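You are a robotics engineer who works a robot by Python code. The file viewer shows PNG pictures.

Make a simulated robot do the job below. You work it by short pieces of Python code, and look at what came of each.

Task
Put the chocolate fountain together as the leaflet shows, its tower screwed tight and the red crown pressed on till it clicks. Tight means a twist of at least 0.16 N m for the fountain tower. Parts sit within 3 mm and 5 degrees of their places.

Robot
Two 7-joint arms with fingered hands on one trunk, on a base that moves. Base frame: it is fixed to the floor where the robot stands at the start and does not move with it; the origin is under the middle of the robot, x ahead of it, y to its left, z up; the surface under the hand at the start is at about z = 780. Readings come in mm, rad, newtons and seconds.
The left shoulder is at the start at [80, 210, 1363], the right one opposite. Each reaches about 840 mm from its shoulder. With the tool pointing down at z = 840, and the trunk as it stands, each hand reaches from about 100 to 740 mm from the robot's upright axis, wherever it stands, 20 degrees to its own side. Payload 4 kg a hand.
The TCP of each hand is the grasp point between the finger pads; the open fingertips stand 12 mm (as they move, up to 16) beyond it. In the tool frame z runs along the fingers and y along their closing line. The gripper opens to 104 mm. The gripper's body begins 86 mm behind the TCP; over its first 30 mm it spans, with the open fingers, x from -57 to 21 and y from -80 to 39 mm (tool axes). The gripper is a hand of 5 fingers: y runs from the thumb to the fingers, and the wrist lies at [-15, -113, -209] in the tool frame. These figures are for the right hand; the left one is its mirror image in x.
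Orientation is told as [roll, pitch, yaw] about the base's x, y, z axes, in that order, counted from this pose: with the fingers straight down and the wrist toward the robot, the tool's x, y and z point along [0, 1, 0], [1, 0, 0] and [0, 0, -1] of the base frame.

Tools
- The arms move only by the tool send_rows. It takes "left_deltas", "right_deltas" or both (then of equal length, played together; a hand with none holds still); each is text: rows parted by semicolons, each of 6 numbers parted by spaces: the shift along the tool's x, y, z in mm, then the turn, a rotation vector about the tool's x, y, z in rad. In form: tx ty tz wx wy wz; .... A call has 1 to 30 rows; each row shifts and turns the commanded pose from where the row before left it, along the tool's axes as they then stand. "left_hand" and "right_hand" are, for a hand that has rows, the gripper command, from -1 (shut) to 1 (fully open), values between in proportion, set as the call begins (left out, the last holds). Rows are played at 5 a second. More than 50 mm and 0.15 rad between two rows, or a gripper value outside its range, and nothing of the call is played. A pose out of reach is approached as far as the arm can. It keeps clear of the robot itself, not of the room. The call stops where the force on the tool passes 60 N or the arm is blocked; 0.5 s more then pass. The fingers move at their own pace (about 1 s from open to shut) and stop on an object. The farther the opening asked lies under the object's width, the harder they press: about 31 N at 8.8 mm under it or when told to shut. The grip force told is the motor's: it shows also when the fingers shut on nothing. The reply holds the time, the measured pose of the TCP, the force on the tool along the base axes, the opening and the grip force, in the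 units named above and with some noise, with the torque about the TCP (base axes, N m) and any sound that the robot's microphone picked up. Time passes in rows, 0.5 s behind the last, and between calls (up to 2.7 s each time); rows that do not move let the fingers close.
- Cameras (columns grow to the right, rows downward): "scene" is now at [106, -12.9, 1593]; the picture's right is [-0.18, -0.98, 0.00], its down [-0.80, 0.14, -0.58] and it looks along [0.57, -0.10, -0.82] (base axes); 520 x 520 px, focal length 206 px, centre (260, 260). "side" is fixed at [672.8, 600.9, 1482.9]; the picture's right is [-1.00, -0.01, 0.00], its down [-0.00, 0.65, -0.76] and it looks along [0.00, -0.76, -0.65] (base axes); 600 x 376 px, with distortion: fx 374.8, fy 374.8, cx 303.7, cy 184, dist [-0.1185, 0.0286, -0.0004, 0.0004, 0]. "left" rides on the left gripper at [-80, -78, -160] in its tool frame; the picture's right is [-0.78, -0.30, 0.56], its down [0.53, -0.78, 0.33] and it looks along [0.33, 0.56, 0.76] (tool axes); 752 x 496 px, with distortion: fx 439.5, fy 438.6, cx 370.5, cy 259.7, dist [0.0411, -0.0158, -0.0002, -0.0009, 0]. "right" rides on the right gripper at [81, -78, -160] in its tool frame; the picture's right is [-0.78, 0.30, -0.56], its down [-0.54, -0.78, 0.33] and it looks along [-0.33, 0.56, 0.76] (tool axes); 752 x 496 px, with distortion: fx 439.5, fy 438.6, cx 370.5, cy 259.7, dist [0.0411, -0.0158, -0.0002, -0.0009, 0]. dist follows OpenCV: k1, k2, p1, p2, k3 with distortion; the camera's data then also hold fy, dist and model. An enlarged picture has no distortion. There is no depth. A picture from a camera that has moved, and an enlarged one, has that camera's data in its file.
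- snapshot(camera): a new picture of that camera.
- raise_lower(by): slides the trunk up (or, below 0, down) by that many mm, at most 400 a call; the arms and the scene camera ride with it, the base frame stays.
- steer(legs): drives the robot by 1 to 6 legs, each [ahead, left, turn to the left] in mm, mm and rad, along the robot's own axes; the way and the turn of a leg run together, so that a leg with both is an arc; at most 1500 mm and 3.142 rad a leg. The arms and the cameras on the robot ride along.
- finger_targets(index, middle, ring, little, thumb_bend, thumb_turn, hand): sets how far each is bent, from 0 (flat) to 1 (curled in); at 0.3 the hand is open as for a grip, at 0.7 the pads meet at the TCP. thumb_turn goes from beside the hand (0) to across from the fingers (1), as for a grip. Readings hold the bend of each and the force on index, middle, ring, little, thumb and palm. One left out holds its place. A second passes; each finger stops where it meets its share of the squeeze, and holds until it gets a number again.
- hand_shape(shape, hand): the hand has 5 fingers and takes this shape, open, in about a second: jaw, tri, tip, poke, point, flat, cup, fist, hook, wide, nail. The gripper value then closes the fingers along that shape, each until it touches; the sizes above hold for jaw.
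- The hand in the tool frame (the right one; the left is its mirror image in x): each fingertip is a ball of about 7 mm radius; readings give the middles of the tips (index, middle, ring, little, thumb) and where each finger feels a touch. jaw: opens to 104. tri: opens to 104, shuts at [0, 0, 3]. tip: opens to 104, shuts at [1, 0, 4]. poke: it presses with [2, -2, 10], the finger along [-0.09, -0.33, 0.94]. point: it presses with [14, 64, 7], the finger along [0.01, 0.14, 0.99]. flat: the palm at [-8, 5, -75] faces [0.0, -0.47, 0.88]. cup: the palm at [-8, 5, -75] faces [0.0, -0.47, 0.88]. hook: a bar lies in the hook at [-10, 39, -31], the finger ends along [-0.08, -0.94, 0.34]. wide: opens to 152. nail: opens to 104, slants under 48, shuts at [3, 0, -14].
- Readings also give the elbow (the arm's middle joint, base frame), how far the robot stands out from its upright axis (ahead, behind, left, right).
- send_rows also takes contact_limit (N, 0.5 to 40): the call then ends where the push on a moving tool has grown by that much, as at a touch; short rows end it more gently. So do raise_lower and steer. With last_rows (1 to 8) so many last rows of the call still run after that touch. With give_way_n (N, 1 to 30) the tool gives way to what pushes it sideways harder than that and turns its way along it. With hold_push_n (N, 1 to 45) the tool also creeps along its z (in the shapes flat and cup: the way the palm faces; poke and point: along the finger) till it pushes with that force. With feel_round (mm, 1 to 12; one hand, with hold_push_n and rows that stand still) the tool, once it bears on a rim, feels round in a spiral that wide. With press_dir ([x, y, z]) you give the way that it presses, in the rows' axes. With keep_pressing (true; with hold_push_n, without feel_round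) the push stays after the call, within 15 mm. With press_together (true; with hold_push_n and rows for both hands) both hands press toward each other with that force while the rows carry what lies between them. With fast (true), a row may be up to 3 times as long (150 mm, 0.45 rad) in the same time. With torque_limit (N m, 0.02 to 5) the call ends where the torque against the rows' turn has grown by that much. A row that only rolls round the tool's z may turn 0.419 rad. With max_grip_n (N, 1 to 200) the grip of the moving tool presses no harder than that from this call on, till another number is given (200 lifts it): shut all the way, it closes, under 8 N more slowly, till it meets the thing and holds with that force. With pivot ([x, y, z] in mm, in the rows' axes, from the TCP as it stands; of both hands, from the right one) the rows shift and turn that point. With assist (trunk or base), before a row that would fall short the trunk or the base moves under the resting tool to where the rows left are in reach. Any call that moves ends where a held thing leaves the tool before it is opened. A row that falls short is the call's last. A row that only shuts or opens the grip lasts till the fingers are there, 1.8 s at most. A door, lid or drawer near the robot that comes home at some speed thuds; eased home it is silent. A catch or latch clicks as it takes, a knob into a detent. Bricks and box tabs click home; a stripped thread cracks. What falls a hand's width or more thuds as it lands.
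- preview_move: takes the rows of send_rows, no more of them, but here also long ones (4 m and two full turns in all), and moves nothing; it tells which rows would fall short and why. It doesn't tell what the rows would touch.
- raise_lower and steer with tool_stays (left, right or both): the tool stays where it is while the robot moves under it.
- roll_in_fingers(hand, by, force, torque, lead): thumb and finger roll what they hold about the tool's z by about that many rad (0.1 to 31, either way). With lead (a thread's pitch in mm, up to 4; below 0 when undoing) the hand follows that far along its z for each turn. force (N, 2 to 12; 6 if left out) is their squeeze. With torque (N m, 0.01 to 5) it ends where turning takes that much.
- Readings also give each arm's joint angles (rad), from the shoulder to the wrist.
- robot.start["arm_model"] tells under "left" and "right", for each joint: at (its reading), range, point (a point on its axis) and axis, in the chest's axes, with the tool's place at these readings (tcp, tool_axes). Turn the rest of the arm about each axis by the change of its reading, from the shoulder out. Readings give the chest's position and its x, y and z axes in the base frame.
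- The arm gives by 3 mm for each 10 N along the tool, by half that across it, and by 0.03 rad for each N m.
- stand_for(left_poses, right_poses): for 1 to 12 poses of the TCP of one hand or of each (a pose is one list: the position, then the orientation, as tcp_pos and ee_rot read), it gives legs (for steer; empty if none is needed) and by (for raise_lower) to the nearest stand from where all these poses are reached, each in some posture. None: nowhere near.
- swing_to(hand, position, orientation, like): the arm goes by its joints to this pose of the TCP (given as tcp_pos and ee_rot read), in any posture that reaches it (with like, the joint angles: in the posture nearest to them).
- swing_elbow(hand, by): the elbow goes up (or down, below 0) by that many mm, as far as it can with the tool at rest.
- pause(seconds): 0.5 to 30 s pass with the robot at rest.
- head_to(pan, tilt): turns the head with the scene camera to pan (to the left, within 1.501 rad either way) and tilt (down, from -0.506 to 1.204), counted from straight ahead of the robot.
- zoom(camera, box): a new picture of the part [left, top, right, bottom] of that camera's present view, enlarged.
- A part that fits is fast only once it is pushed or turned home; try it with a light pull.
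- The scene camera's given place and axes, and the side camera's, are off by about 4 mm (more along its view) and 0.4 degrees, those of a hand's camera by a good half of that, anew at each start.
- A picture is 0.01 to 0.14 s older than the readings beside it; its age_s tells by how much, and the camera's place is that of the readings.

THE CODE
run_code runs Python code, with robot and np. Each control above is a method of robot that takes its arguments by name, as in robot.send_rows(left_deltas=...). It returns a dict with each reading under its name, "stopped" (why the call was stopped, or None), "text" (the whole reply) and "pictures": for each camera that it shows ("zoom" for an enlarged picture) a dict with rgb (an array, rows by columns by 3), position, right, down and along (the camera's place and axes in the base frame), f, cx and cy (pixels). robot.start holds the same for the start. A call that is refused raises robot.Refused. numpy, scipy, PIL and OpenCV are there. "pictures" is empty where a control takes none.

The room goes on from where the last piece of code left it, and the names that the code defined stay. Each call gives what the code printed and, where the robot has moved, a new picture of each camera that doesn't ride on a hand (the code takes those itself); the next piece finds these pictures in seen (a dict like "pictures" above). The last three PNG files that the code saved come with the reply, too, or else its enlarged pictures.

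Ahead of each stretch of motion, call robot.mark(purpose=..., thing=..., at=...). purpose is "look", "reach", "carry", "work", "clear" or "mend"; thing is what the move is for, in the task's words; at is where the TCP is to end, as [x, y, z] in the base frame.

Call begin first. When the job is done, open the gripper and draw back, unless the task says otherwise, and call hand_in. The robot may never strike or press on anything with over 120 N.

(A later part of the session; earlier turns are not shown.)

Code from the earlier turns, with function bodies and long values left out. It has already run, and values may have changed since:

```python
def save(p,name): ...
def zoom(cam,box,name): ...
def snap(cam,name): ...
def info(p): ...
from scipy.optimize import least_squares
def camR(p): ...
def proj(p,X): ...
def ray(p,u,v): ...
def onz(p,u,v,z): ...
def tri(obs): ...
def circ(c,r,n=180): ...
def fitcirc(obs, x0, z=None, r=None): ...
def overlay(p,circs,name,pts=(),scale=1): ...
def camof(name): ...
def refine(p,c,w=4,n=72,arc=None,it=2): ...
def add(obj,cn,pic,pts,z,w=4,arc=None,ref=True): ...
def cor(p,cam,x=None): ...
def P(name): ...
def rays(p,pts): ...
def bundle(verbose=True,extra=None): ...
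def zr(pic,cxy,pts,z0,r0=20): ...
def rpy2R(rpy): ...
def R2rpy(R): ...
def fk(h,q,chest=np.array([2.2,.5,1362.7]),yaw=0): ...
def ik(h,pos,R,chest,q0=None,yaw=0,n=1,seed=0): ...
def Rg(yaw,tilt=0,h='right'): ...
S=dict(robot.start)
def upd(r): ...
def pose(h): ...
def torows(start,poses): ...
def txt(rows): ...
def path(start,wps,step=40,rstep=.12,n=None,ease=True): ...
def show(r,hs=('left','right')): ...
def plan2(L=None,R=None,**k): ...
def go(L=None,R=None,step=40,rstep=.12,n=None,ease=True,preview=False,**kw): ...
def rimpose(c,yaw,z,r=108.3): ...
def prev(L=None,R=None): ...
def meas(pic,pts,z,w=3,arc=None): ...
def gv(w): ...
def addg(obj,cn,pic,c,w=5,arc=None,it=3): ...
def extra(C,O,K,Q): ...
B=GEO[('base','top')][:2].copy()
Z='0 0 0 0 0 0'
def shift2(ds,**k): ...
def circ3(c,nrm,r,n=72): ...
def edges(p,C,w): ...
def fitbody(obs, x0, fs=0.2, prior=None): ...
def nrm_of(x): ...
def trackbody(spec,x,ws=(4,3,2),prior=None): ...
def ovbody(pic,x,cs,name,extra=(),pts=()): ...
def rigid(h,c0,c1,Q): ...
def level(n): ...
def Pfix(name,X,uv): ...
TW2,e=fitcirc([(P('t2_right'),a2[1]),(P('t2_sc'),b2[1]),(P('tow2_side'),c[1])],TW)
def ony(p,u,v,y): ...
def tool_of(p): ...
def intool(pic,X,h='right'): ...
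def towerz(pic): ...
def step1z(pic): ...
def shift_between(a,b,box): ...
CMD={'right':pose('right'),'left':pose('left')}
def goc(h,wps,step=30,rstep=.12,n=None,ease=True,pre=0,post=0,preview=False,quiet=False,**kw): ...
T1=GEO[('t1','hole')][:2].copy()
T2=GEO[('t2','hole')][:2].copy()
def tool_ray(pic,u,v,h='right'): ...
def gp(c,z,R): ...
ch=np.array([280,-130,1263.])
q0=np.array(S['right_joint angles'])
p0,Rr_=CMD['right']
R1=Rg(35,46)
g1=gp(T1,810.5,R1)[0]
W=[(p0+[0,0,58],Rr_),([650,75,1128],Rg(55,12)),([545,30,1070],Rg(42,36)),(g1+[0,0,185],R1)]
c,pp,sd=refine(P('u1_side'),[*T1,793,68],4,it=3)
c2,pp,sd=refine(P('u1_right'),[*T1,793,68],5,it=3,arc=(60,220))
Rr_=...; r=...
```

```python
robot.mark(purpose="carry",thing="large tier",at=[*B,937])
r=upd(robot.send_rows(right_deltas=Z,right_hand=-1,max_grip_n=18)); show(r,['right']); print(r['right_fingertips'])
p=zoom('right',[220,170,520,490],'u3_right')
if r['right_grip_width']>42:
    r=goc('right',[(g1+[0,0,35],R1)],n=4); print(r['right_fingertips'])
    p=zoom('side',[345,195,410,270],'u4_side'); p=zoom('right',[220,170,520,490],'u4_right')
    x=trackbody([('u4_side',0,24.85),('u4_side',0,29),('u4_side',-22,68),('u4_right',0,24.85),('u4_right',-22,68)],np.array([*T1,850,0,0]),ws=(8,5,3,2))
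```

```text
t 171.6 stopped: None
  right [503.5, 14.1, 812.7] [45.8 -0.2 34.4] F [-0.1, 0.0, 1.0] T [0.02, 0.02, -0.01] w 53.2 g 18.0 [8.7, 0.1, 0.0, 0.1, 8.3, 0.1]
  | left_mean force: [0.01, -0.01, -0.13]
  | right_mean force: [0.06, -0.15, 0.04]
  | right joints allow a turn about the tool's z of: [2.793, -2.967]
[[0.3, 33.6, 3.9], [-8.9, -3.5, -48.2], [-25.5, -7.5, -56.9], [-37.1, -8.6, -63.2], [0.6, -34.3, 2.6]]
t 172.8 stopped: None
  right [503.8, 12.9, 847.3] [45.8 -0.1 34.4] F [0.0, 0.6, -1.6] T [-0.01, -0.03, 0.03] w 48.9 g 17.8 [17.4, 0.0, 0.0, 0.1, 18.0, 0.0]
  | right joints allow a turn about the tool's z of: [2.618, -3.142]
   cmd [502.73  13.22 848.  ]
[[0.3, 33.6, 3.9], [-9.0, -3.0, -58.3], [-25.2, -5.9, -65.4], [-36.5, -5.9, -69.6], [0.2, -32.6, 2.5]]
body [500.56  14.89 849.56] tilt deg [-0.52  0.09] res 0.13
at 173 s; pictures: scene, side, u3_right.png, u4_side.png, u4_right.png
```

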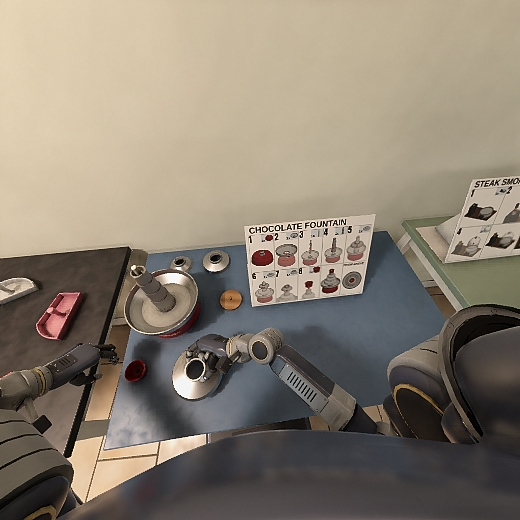

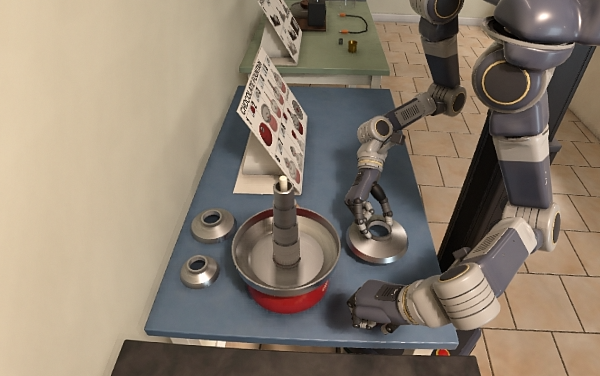

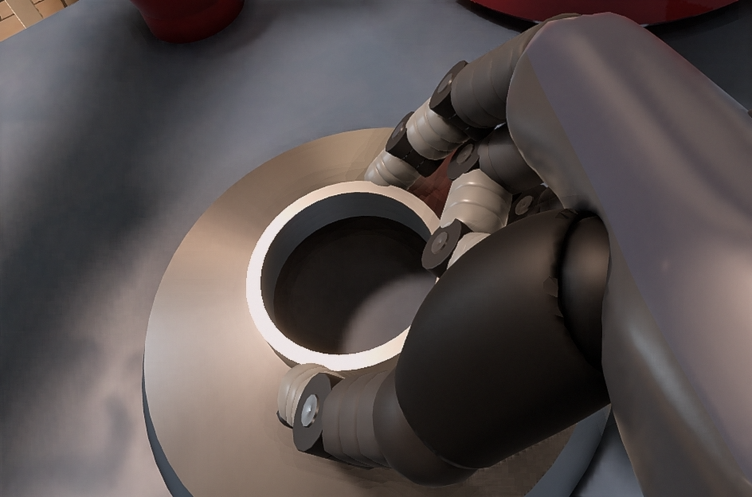

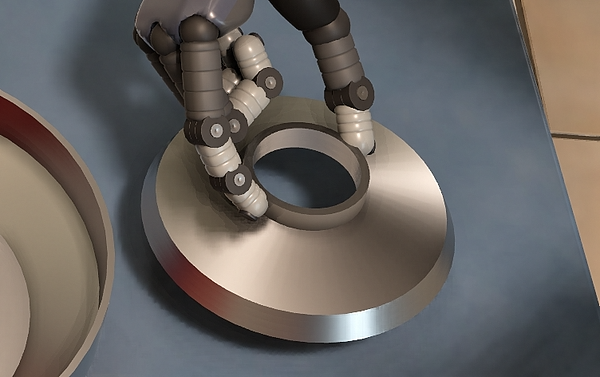

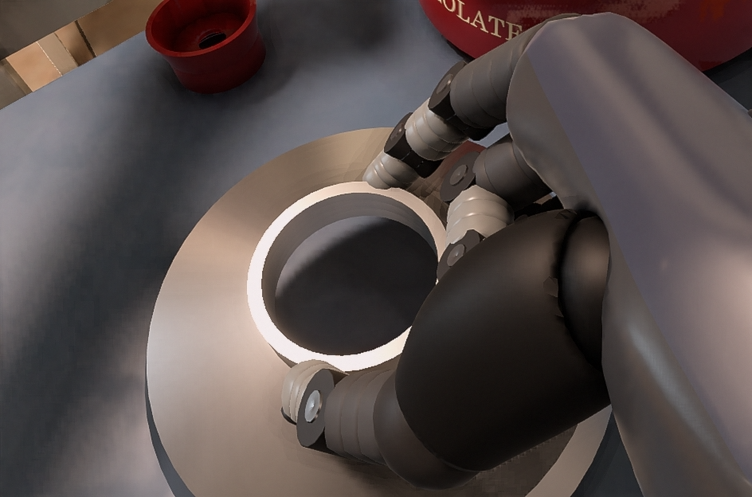

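```python
def held(h,x): 
    p,R=pose(h); return R.T@(x[:3]-p), R.T@nrm_of(x)
def tcp_for(o,c,R): return np.array(c,float)-R@o,R
o1,n1=held('right',x); R1b=Rg(27,46); print(o1,R1b@n1)
W=[tcp_for(o1,[508,22,950],R1),tcp_for(o1,[575,50,1095],Rg(32,46)),tcp_for(o1,[670,92,1133],Rg(28,46)),tcp_for(o1,[*B,1126],R1b),tcp_for(o1,[*B,1092],R1b)]
goc('right',W,preview=True,step=28); r=goc('right',W,step=28,post=1); print(r['right_fingertips'])
p=zoom('side',[235,130,335,230],'u5_side'); p=zoom('right',[220,170,520,490],'u5_right'); p=zoom('scene',[85,215,185,315],'u5_sc')
pr_,Rr_=pose('right')
sp=lambda k,r0,r1,r2,cams=('side','right','sc'):[(k+'_'+c,dz,rr) for c in cams for dz,rr in ((0,r0),(-22,r2))]
x=trackbody(sp('u5',24.85,29,68),np.array([*(pr_+Rr_@o1),0,0]),ws=(8,5,3,2))
for c in ('side','right','sc'): ovbody('u5_'+c,x,[(0,24.85),(-22,68)],'o_'+c,pts=[[*B,1078]])
```

```text
[ 4.05 -1.54  0.92] [-0.01 -0.    1.  ]
19 rows every row is in reach
right fingertips at the last pose, as now bent (base frame): [[742.0, 119.0, 1086.0], [732.0, 58.0, 1123.0], [737.0, 42.0, 1117.0], [742.0, 32.0, 1112.0], [683.0, 89.0, 1087.0]]
t 177.1 stopped: None
  right [713.6, 102.1, 1088.9] [46.   0.  26.4] F [-0.5, 0.0, 0.1] T [0.01, -0.01, 0.0] w 48.1 g 18.4 [17.3, 0.0, 0.0, 0.0, 17.4, 0.0]
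  | right joints allow a turn about the tool's z of: [2.269, -2.094]
   cmd [ 712.65  102.72 1089.73]
[[0.3, 33.6, 3.9], [-9.3, -2.0, -58.8], [-25.2, -3.4, -65.6], [-36.9, -6.4, -69.9], [1.5, -33.8, 3.0]]
body [ 711.78  105.53 1091.76] tilt deg [0.84 0.75] res 0.18
at 177 s; pictures: scene, side, o_side.png, o_right.png, o_sc.png
```

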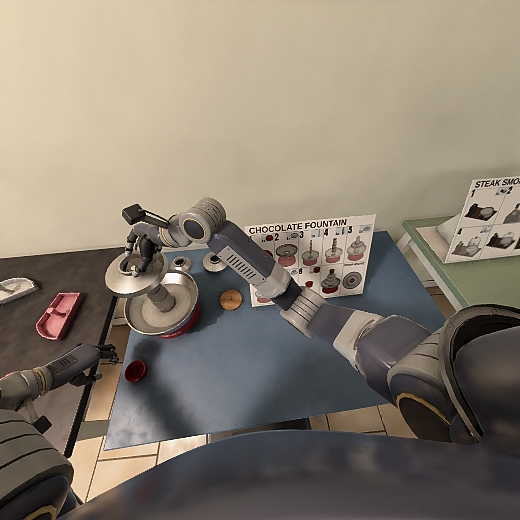

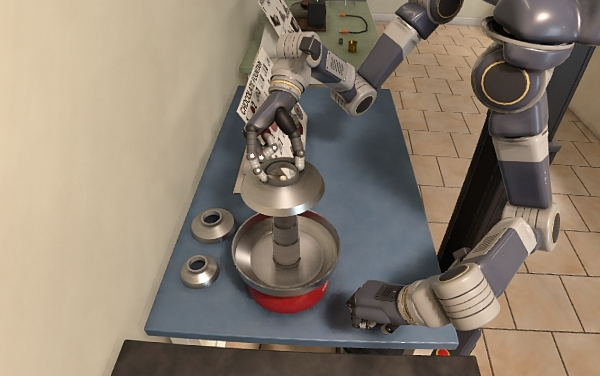

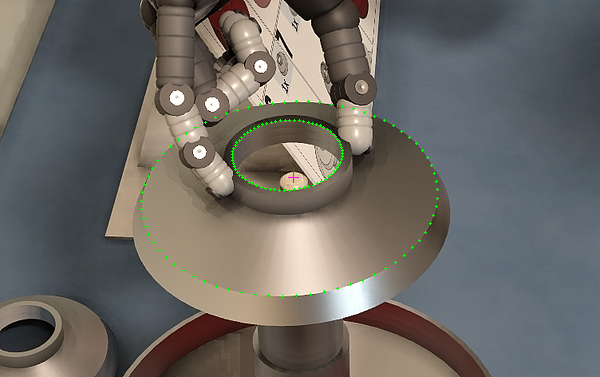

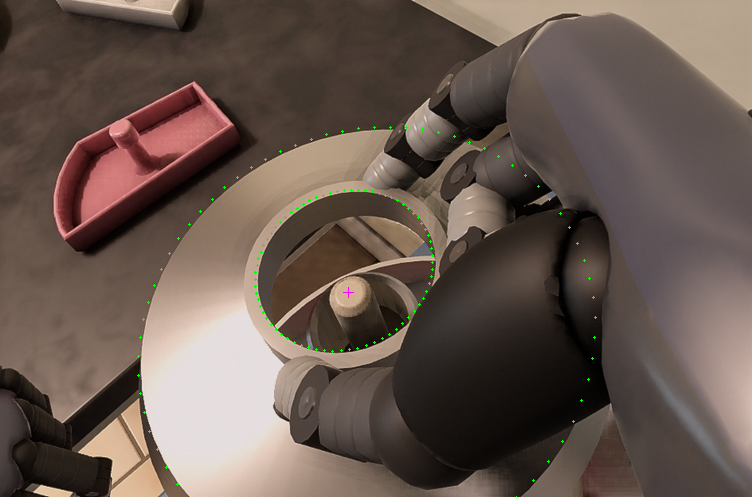

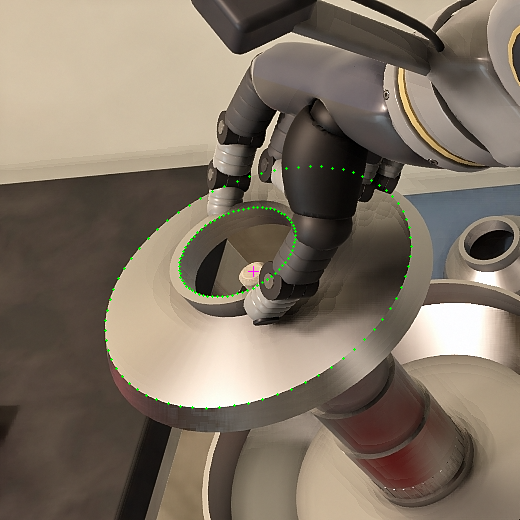

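```python
o1,n1=held('right',x); print(o1)
Rm=pose('right')[1]; dR=CMD['right'][1]@Rm.T
def tgt(h,o,c): 
    R=CMD[h][1]; return np.array(c,float)-pose(h)[1]@o,R
r=goc('right',[tgt('right',o1,[*B,1070]),tgt('right',o1,[*B,988])],step=16,post=2)
p=zoom('side',[240,165,335,265],'u6_side'); p=zoom('right',[220,170,520,490],'u6_right'); p=zoom('scene',[105,245,195,335],'u6_sc')
pr_,Rr_=pose('right')
x=trackbody(sp('u6',24.85,29,68),np.array([*(pr_+Rr_@o1),0,0]),ws=(6,4,3,2))
for c in ('side','right','sc'): ovbody('u6_'+c,x,[(0,24.85),(-22,68)],'o_'+c,extra=[[*B,1019,21.5],[*B,1058,14.55]],pts=[[*B,1078]])
```

```text
[ 4.75 -0.1   0.8 ]
t 179.6 stopped: None
  right [711.5, 99.0, 985.3] [46.   0.  26.4] F [-1.6, 0.0, -0.8] T [0.03, 0.02, -0.02] w 48.9 g 18.0 [17.6, 0.0, 0.0, 0.0, 17.4, 0.0]
  | left_mean force: [-0.2, 0.12, 0.08]
  | right_mean force: [0.45, 0.23, -0.48]
  | right joints allow a turn about the tool's z of: [2.269, -1.92]
   cmd [711.52 101.68 985.14]
body [710.39 102.17 986.59] tilt deg [-0.63 -0.44] res 0.14
at 180 s; pictures: scene, side, o_side.png, o_right.png, o_sc.png
```

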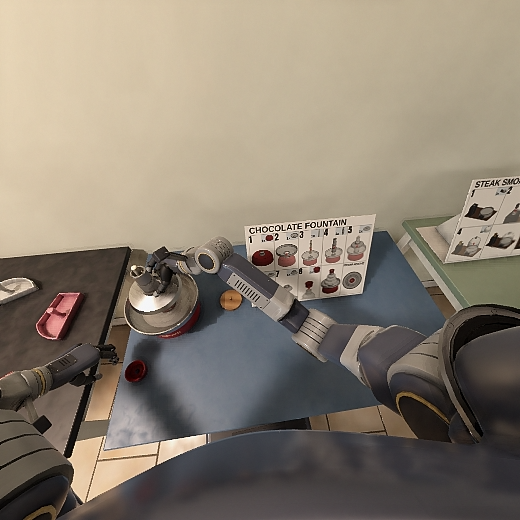

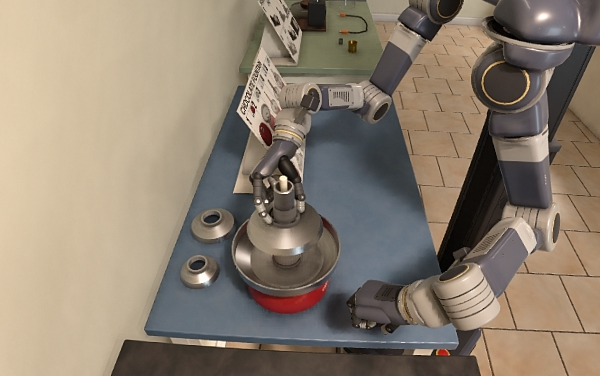

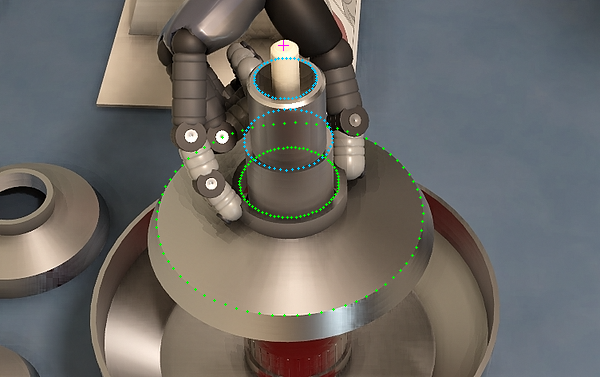

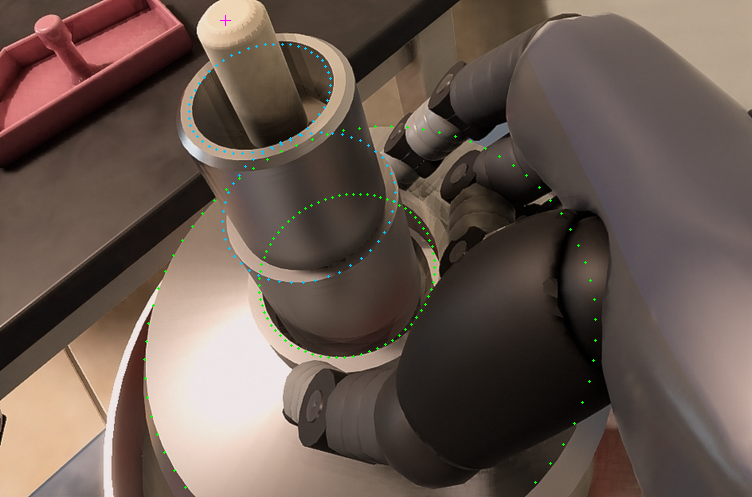

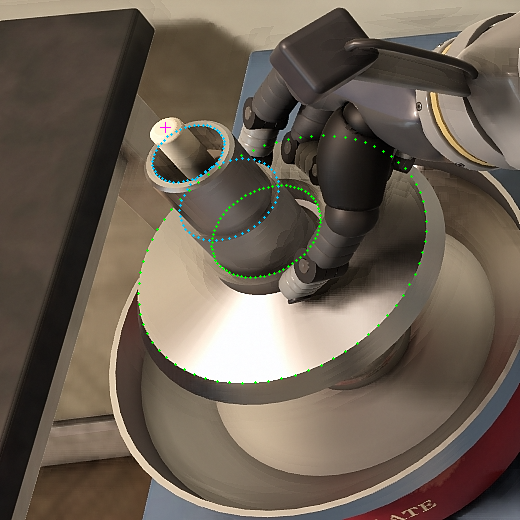

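```python
def rel(h,ds,step=10,n=None,ease=False,post=0,**kw):
    CMD[h]=pose(h); p0,R=CMD[h]
    return goc(h,[(p0+np.array(d,float),R) for d in ds],step=step,n=n,ease=ease,post=post,**kw)
TC=np.array([709.5,105.0]); d=TC-x[:2]; zoff=x[2]-pose('right')[0][2]; print(d)
Rr_=pose('right')[1]
D=[[d[0],d[1],-.5],[0,0,-1],[0,0,-2],[0,0,-2],[0,0,-2],[0,0,-3],[0,0,-3]]+[[0,0,-5]]*6+[[0,0,-3]]*3
r=upd(robot.send_rows(right_deltas=txt([np.r_[Rr_.T@np.array(v),0,0,0] for v in D]),contact_limit=4)); show(r,['right']); print('collar top',r['right_tcp_pos'][2]+zoff)
p=zoom('side',[240,175,335,275],'u7_side'); p=zoom('right',[220,170,520,490],'u7_right'); p=zoom('scene',[110,250,200,340],'u7_sc')
pr_,Rr_=pose('right')
x=trackbody(sp('u7',24.85,29,68),np.array([*(pr_+Rr_@o1),0,0]),ws=(6,4,3,2))
```

```text
[-0.89  2.83]
t 183.3 stopped: stopped in row 16 (right hand): the force on the tool changed by as much as was asked; the commanded pose now lies on the row's line, as far along as the tool got
  right [711.4, 103.9, 939.6] [46.  -0.1 26.4] F [-0.8, 0.4, -0.2] T [-0.05, -0.01, 0.01] w 48.6 g 18.1 [18.4, 0.0, 0.0, 0.1, 17.9, 0.0]
  | right joints allow a turn about the tool's z of: [2.094, -1.571]
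  | stopped in row 16 (right hand): the force on the tool changed by as much as was asked; the commanded pose now lies on the row's line, as far along as the tool got
collar top 940.8852350345973
body [709.89 105.93 941.65] tilt deg [-0.14  0.18] res 0.13
at 183 s; pictures: scene, side, u7_side.png, u7_right.png, u7_sc.png
```

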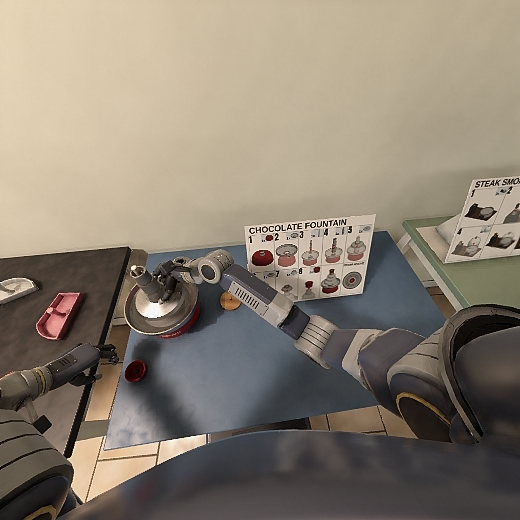

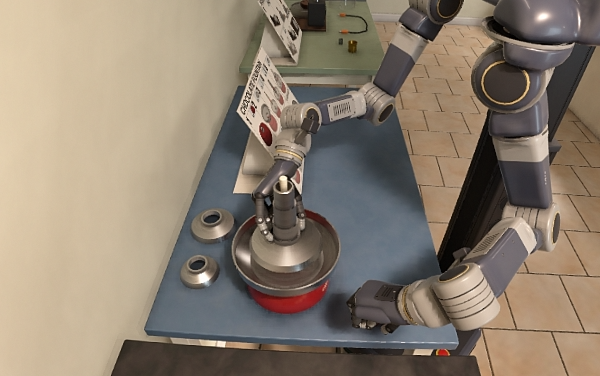

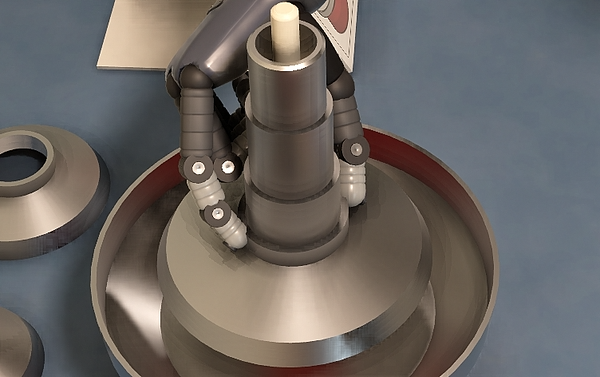

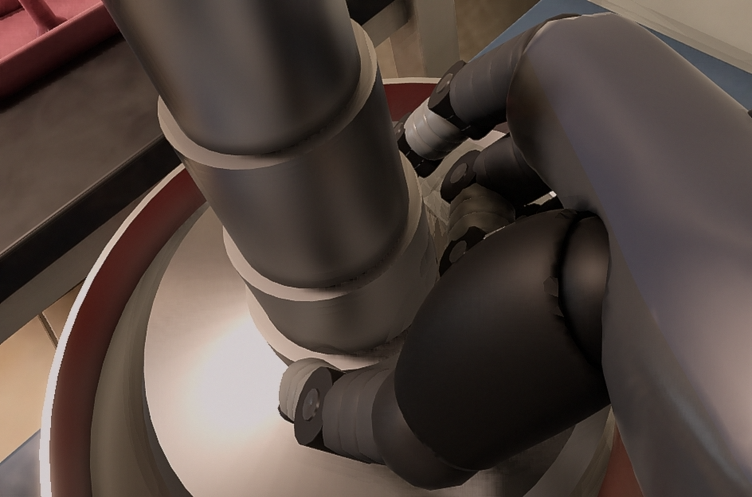

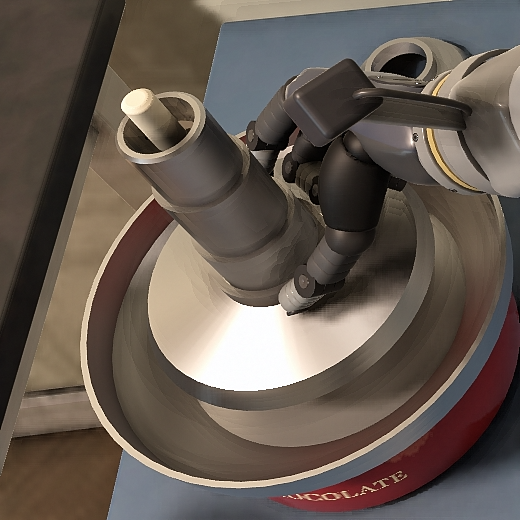

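```python
def fitz(pics,cxy,z,r,w=4,arcs=None,free_xy=False):
    ob=[]
    for i,pic in enumerate(pics):
        c,pp,sd=refine(P(pic),[*cxy,z,r],w,it=3,arc=None if arcs is None else arcs[i]); ob.append((P(pic),pp))
    if free_xy: return fitcirc(ob,[*cxy,z,r])
    s=least_squares(lambda v:np.concatenate([[np.hypot(*(onz(p,a,b,v[0])[:2]-cxy))-v[1] for a,b in pp] for p,pp in ob]),[z,r],loss='soft_l1',f_scale=.2); return s.x,np.median(np.abs(s.fun)).round(2)
print('top',fitz(['u7_side','u7_sc'],TC,1058,14.55,free_xy=True))
print('steps from the side picture (r fixed):')
for nm,pic,pts,rr in (('s1','t15_side',[(270,288),(296,294),(322,287)],27.5),('s2','t15_side',[(270,231),(293,236),(318,229)],24.5),('s3','t15_side',[(270,167),(290,171),(312,166)],21.5)):
    p=P(pic); s=least_squares(lambda v:[np.hypot(*(onz(p,a,b,v[0])[:2]-TC))-rr for a,b in pts],[970.]); print(nm,s.x)
p=P('u1_side'); s=least_squares(lambda v:[np.hypot(*(onz(p,a,b,v[0])[:2]-T1))-24.85 for a,b in [(265,179),(295,173),(325,186)]],[803.]); print('hole bottom on the table',s.x)
p=P('tow2_side')
for nm,pts,rr in (('s1',[(310,270)],27.5),('s2',[(298,203)],24.5),('s3',[(287,136)],21.5),('bot',[(322,347)],27.5)):
    s=least_squares(lambda v:[np.hypot(*(onz(p,a,b,v[0])[:2]-TW2[:2]))-rr for a,b in pts],[{'s1':840,'s2':887,'s3':930,'bot':780}[nm]]); print('table',nm,s.x)
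p=zoom('side',[268,215,306,255],'u8_side')
```

```text
top (array([ 709.56,  105.74, 1057.51,   14.54]), 0.13)
steps from the side picture (r fixed):
s1 [928.41]
s2 [973.28]
s3 [981.29]
hole bottom on the table [802.03]
table s1 [841.15]
table s2 [887.33]
table s3 [930.97]
table bot [781.83]
at 183 s; pictures: u8_side.png
```

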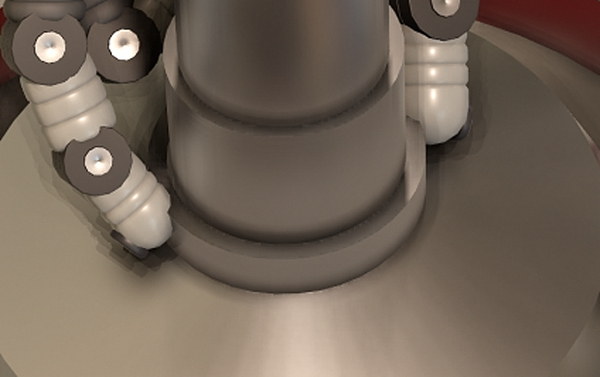

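```python
robot.mark(purpose="clear",thing="large tier",at=[735,58,995])
r=upd(robot.send_rows(right_deltas=Z,right_hand=gv(76))); show(r,['right'])
CMD['right']=pose('right'); p0,Rr_=CMD['right']
R2=Rg(-48,43); g2=gp(T2,810.5,R2)[0]
robot.mark(purpose="reach",thing="middle tier",at=g2.tolist())
W=[(p0-45*Rr_[:,2],Rr_),([765,45,1005],Rg(14,45)),([860,5,965],Rg(-22,44)),(g2+[-4,3,60],R2)]
goc('right',W,preview=True,step=28); r=goc('right',W,step=28,post=1); print(r['right_elbow'],r['right_joint angles'])
p=zoom('side',[165,120,305,280],'v1_side'); p=snap('right','v2_right')
```

```text
t 184.8 stopped: None
  right [711.2, 103.9, 939.5] [46.  -0.1 26.4] F [1.0, -0.4, -0.1] T [0.02, 0.01, -0.01] w 76.8 g 0.1 [0.0, 0.0, 0.1, 0.0, 0.0, 0.0]
  | left_mean force: [0.06, -0.04, -0.14]
  | right_mean force: [0.01, -0.03, 0.12]
  | right joints allow a turn about the tool's z of: [2.094, -1.571]
16 rows every row is in reach
right fingertips at the last pose, as now bent (base frame): [[934.0, -85.0, 870.0], [870.0, -77.0, 902.0], [855.0, -87.0, 897.0], [845.0, -94.0, 894.0], [873.0, -18.0, 870.0]]
t 188.6 stopped: None
  right [901.7, -53.3, 872.5] [ 42.9   0.1 -47.8] F [-0.4, 0.0, 0.5] T [0.0, 0.04, 0.03] w 75.9 g 0.0 [0.0, 0.0, 0.0, 0.0, 0.0, 0.0]
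  | right joints allow a turn about the tool's z of: [1.92, -6.283]
   cmd [900.88 -53.49 873.13]
[490.3, -274.5, 1002.3] [-0.501, 0.564, -0.264, 1.012, -0.66, -0.979, 2.084]
at 189 s; pictures: scene, side, v1_side.png, v2_right.png
```

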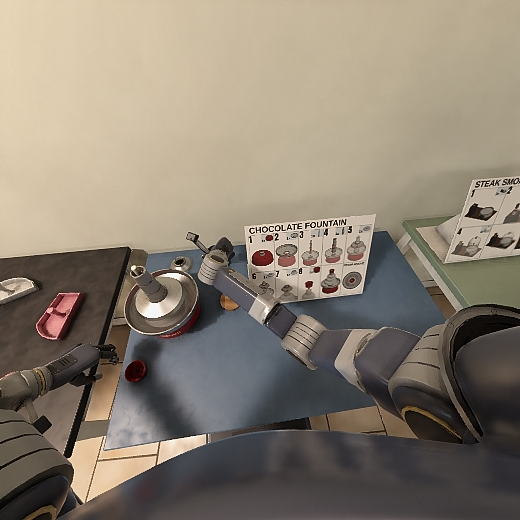

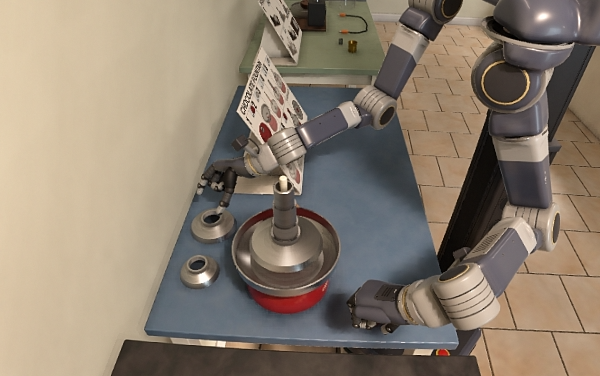

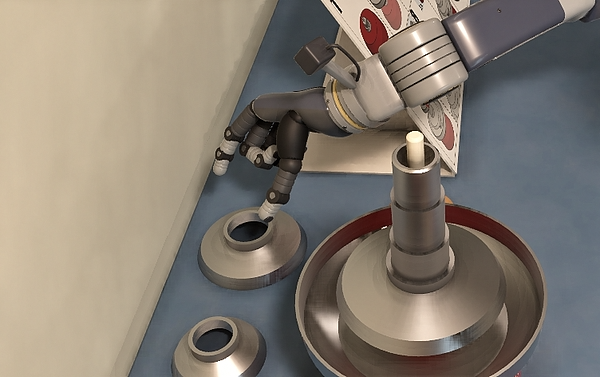

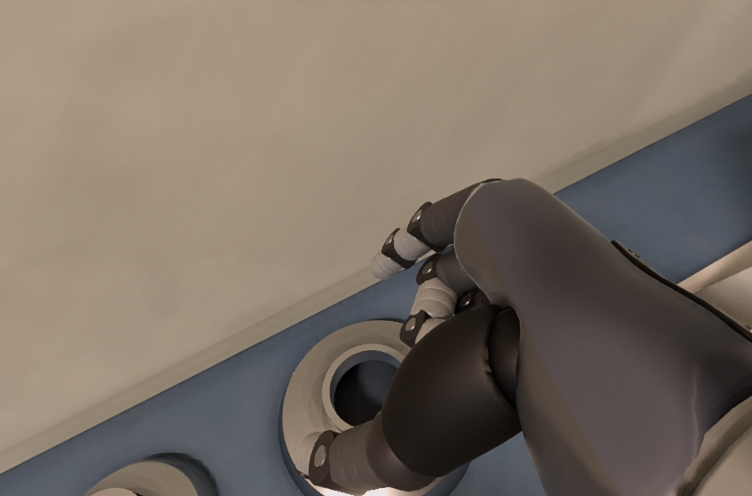

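```python
c2,pp,sd=refine(P('v2_right'),[*T2,815,21.9],4,it=3,arc=(0,180)); print(c2,sd); c,pp,sd=refine(P('v1_side'),[*T2,793,54],3,it=3); print(c,sd)
pr_,Rr_=pose('right'); r=rel('right',[g2-pr_+[0,0,20],g2-pr_],step=18,ease=True,post=1,right_hand=gv(72))
p=zoom('side',[180,175,250,250],'v3_side'); p=zoom('right',[220,170,520,490],'v3_right')
pr_,Rr_=pose('right'); tips=[(pr_+Rr_@np.array(t)).round(1) for t in r['right_fingertips']]; print(tips,(tips[0]+tips[4])/2,T2)
print(refine(P('v3_right'),[*T2,815,21.9],5,it=3,arc=(0,200))[0])
```

```text
[906.18 -53.86 815.    21.85] 0.05463612509336997
[906.76 -54.61 793.    53.95] 0.24500829703495147
t 190.0 stopped: None
  right [904.3, -57.2, 813.5] [ 42.9   0.1 -47.7] F [0.0, 1.4, -0.3] T [0.01, 0.03, -0.01] w 71.5 g 0.2 [0.0, 0.0, 0.1, 0.1, 0.0, 0.0]
  | right joints allow a turn about the tool's z of: [1.745, -1.222]
   cmd [904.88 -56.49 813.13]
[array([934.8, -87.1, 810.4]), array([873.3, -79.3, 842. ]), array([858.5, -89.4, 836.8]), array([848.5, -97.2, 834.5]), array([876.5, -23.4, 811.5])] [905.65 -55.25 810.95] [906.71 -54.85]
[907.35 -53.8  815.    22.07]
at 190 s; pictures: scene, side, v3_side.png, v3_right.png
```

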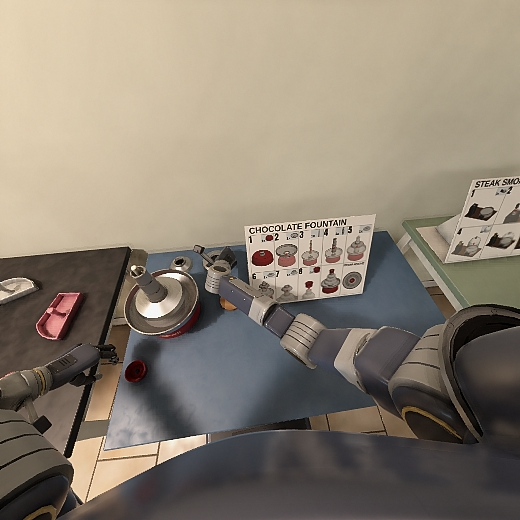

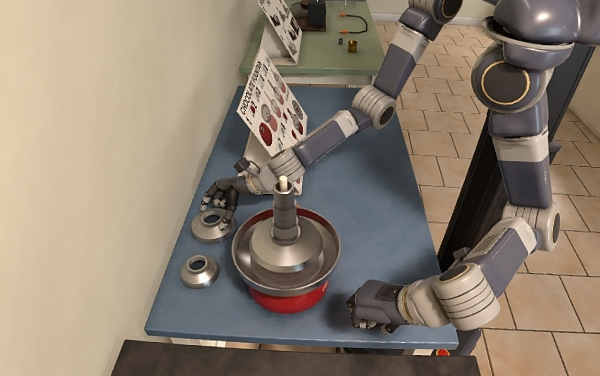

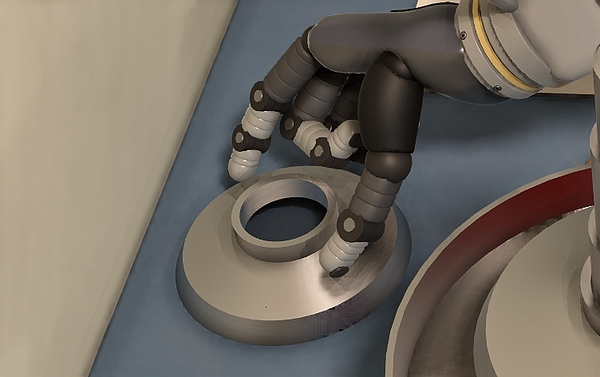

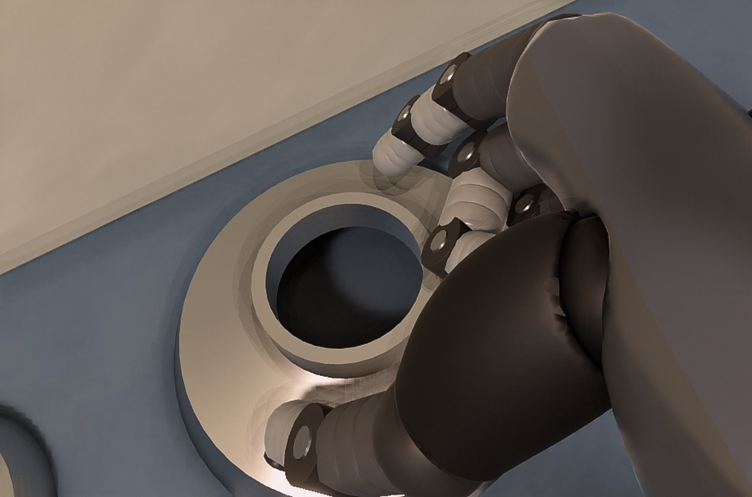

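```python
robot.mark(purpose="carry",thing="middle tier",at=[*B,984])
pr_,Rr_=pose('right'); d=Rr_.T@np.array([0.9,0.6,-0.6])
r=upd(robot.send_rows(right_deltas=txt([np.r_[d,0,0,0]]+[np.zeros(6)]*5),right_hand=-1,max_grip_n=18)); show(r,['right']); print(r['right_fingertips'])
if r['right_grip_width']>38 and r['right_grasp_force']>8:
    r=rel('right',[[0,0,35]],n=4,ease=True); print(r['right_fingertips'])
    p=zoom('side',[175,170,245,245],'v4_side'); p=zoom('right',[220,170,520,490],'v4_right')
    x=trackbody(sp('v4',21.9,26,54,('side','right')),np.array([*T2,850,0,0]),ws=(8,5,3,2))
    ovbody('v4_side',x,[(0,21.9),(-22,54)],'o1'); ovbody('v4_right',x,[(0,21.9),(-22,54)],'o2')
```

```text
t 191.7 stopped: None
  right [907.0, -55.3, 812.5] [ 42.7   0.1 -47.7] F [0.4, 0.3, 0.0] T [0.0, -0.03, 0.03] w 46.2 g 17.7 [13.6, 0.0, 0.0, 0.1, 13.3, 0.0]
  | left_mean force: [0.09, -0.02, -0.04]
  | right_mean force: [0.06, 0.11, 0.18]
  | right joints allow a turn about the tool's z of: [1.571, -1.222]
[[0.8, 28.8, 3.4], [-9.3, -3.9, -49.6], [-24.8, -7.2, -57.8], [-36.2, -8.2, -63.3], [-0.2, -31.5, 3.3]]
t 193.0 stopped: None
  right [906.6, -56.4, 847.4] [ 42.7   0.1 -47.7] F [-0.5, -0.5, -1.2] T [0.02, -0.02, 0.02] w 43.9 g 17.9 [16.4, 0.0, 0.1, 0.0, 16.2, 0.0]
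  | right joints allow a turn about the tool's z of: [1.92, -1.047]
   cmd [907.  -55.3 847.5]
[[1.6, 29.7, 4.4], [-9.3, -3.1, -58.8], [-25.4, -5.7, -65.2], [-37.1, -5.4, -69.6], [-0.2, -31.5, 3.3]]
body [906.56 -55.24 850.76] tilt deg [0.08 0.33] res 0.08
at 193 s; pictures: scene, side, v4_right.png, o1.png, o2.png
```

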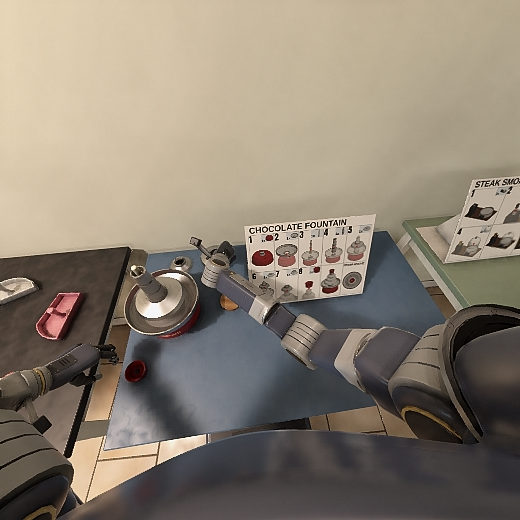

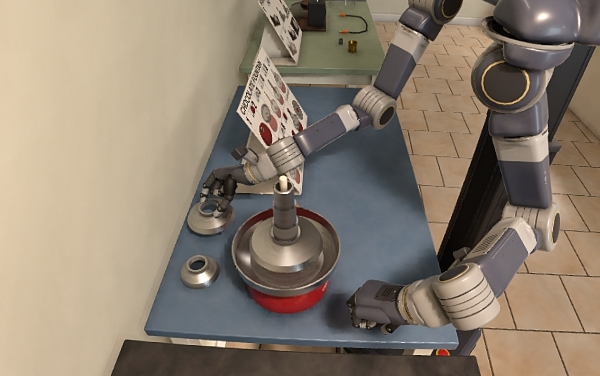

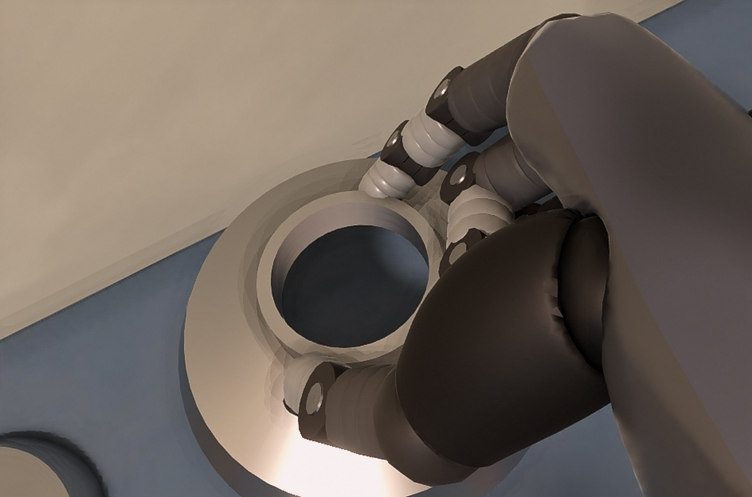

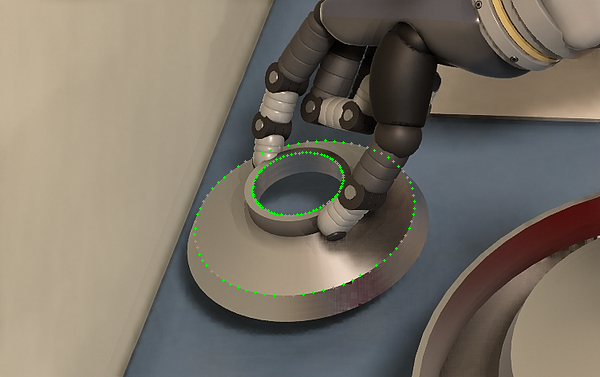

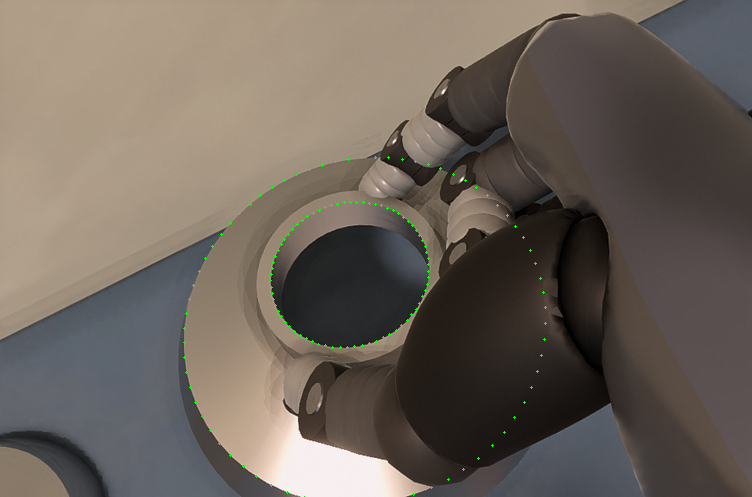

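```python
o2,n2=held('right',x); print(o2); CMD['right']=pose('right'); R2b=Rg(20,43)
W=[tcp_for(o2,[900,-45,950],Rg(-42,43)),tcp_for(o2,[845,18,1085],Rg(-16,43)),tcp_for(o2,[755,86,1132],Rg(10,43)),tcp_for(o2,[*TC,1125],R2b),tcp_for(o2,[*TC,1077],R2b)]
goc('right',W,preview=True,step=28); r=goc('right',W,step=28,post=2); print(r['right_fingertips'])
p=zoom('side',[240,135,330,225],'v5_side'); p=zoom('right',[220,170,520,490],'v5_right'); p=zoom('scene',[92,225,182,315],'v5_sc')
pr_,Rr_=pose('right')
x=trackbody(sp('v5',21.9,26,54),np.array([*(pr_+Rr_@o2),0,0]),ws=(8,5,3,2))
for c in ('side','right','sc'): ovbody('v5_'+c,x,[(0,21.9),(-22,54)],'o_'+c,pts=[[*B,1078]])
```

```text
[ 2.83 -0.89 -1.96]
20 rows every row is in reach
right fingertips at the last pose, as now bent (base frame): [[735.0, 118.0, 1070.0], [722.0, 60.0, 1110.0], [725.0, 44.0, 1103.0], [729.0, 33.0, 1099.0], [679.0, 97.0, 1070.0]]
t 197.5 stopped: None
  right [708.5, 104.9, 1072.3] [42.7 -0.4 19.8] F [-0.3, 0.2, -0.4] T [0.01, 0.03, 0.01] w 43.6 g 17.8 [16.2, 0.0, 0.1, 0.0, 16.2, 0.1]
  | left_mean force: [0.06, 0.17, -0.25]
  | right_mean force: [0.09, 0.56, -0.62]
  | right joints allow a turn about the tool's z of: [2.443, -2.443]
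   cmd [ 710.59  104.62 1073.64]
[[1.6, 29.7, 4.4], [-9.3, -3.1, -58.8], [-24.8, -5.2, -64.9], [-37.1, -5.4, -69.6], [-0.2, -31.5, 3.3]]
body [ 707.22  106.97 1074.44] tilt deg [-0.75  0.09] res 0.11
at 198 s; pictures: scene, side, o_side.png, o_right.png, o_sc.png
```

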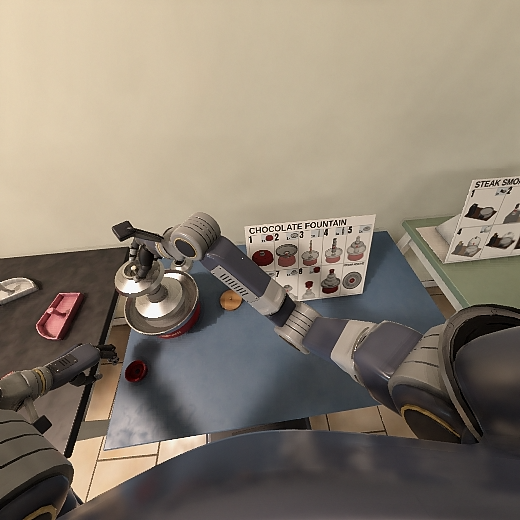

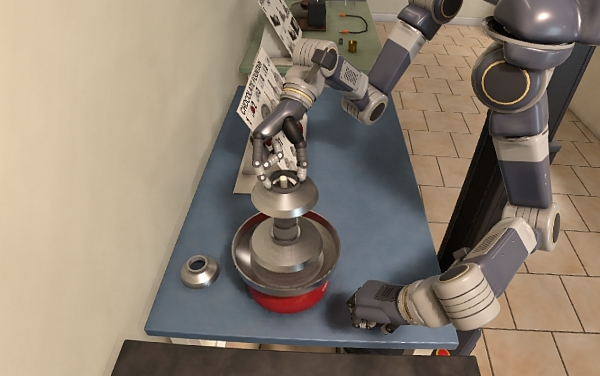

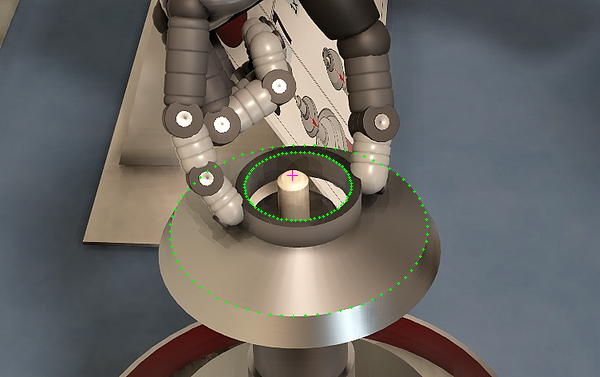

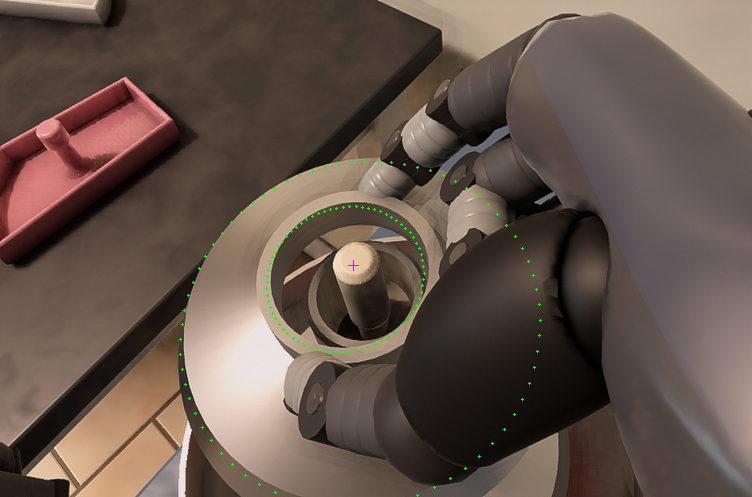

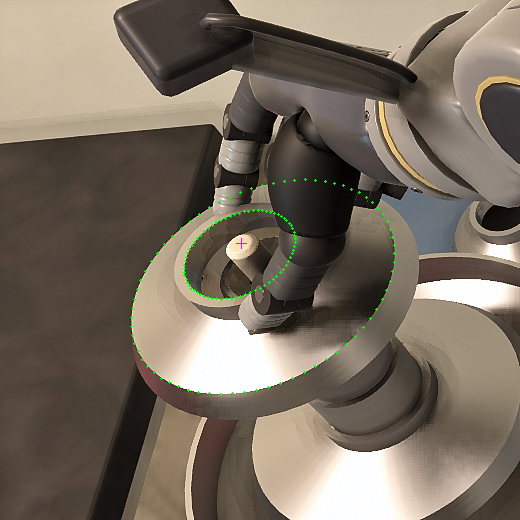

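```python
TC=np.array([709.6,105.6]); d=TC-x[:2]; zoff=x[2]-pose('right')[0][2]; o2,_=held('right',x); print(d)
Rr_=pose('right')[1]
D=[[d[0],d[1],-1],[0,0,-4]]+[[0,0,-8]]*4+[[0,0,-4],[0,0,-2.5],[0,0,-2.5],[0,0,-3]]+[[0,0,-6]]*5+[[0,0,-3]]*5
r=upd(robot.send_rows(right_deltas=txt([np.r_[Rr_.T@np.array(v),0,0,0] for v in D]),contact_limit=4)); show(r,['right']); print('collar top',r['right_tcp_pos'][2]+zoff)
p=zoom('side',[240,165,335,265],'v6_side'); p=zoom('right',[220,170,520,490],'v6_right'); p=zoom('scene',[105,245,195,335],'v6_sc')
pr_,Rr_=pose('right')
x=trackbody(sp('v6',21.9,26,54),np.array([*(pr_+Rr_@o2),0,0]),ws=(6,4,3,2))
```

```text
[ 2.38 -1.37]
t 202.9 stopped: stopped in row 20 (right hand): the force on the tool changed by as much as was asked; the commanded pose now lies on the row's line, as far along as the tool got
  right [711.6, 105.0, 982.8] [42.7 -0.4 19.8] F [0.7, -0.4, 0.3] T [0.01, 0.01, 0.01] w 43.5 g 17.9 [16.5, 0.0, 0.0, 0.0, 16.8, 0.0]
  | right joints allow a turn about the tool's z of: [2.269, -2.269]
  | stopped in row 20 (right hand): the force on the tool changed by as much as was asked; the commanded pose now lies on the row's line, as far along as the tool got
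collar top 984.9373974250639
body [710.54 107.23 984.56] tilt deg [-0.3  0.7] res 0.23
at 203 s; pictures: scene, side, v6_side.png, v6_right.png, v6_sc.png
```

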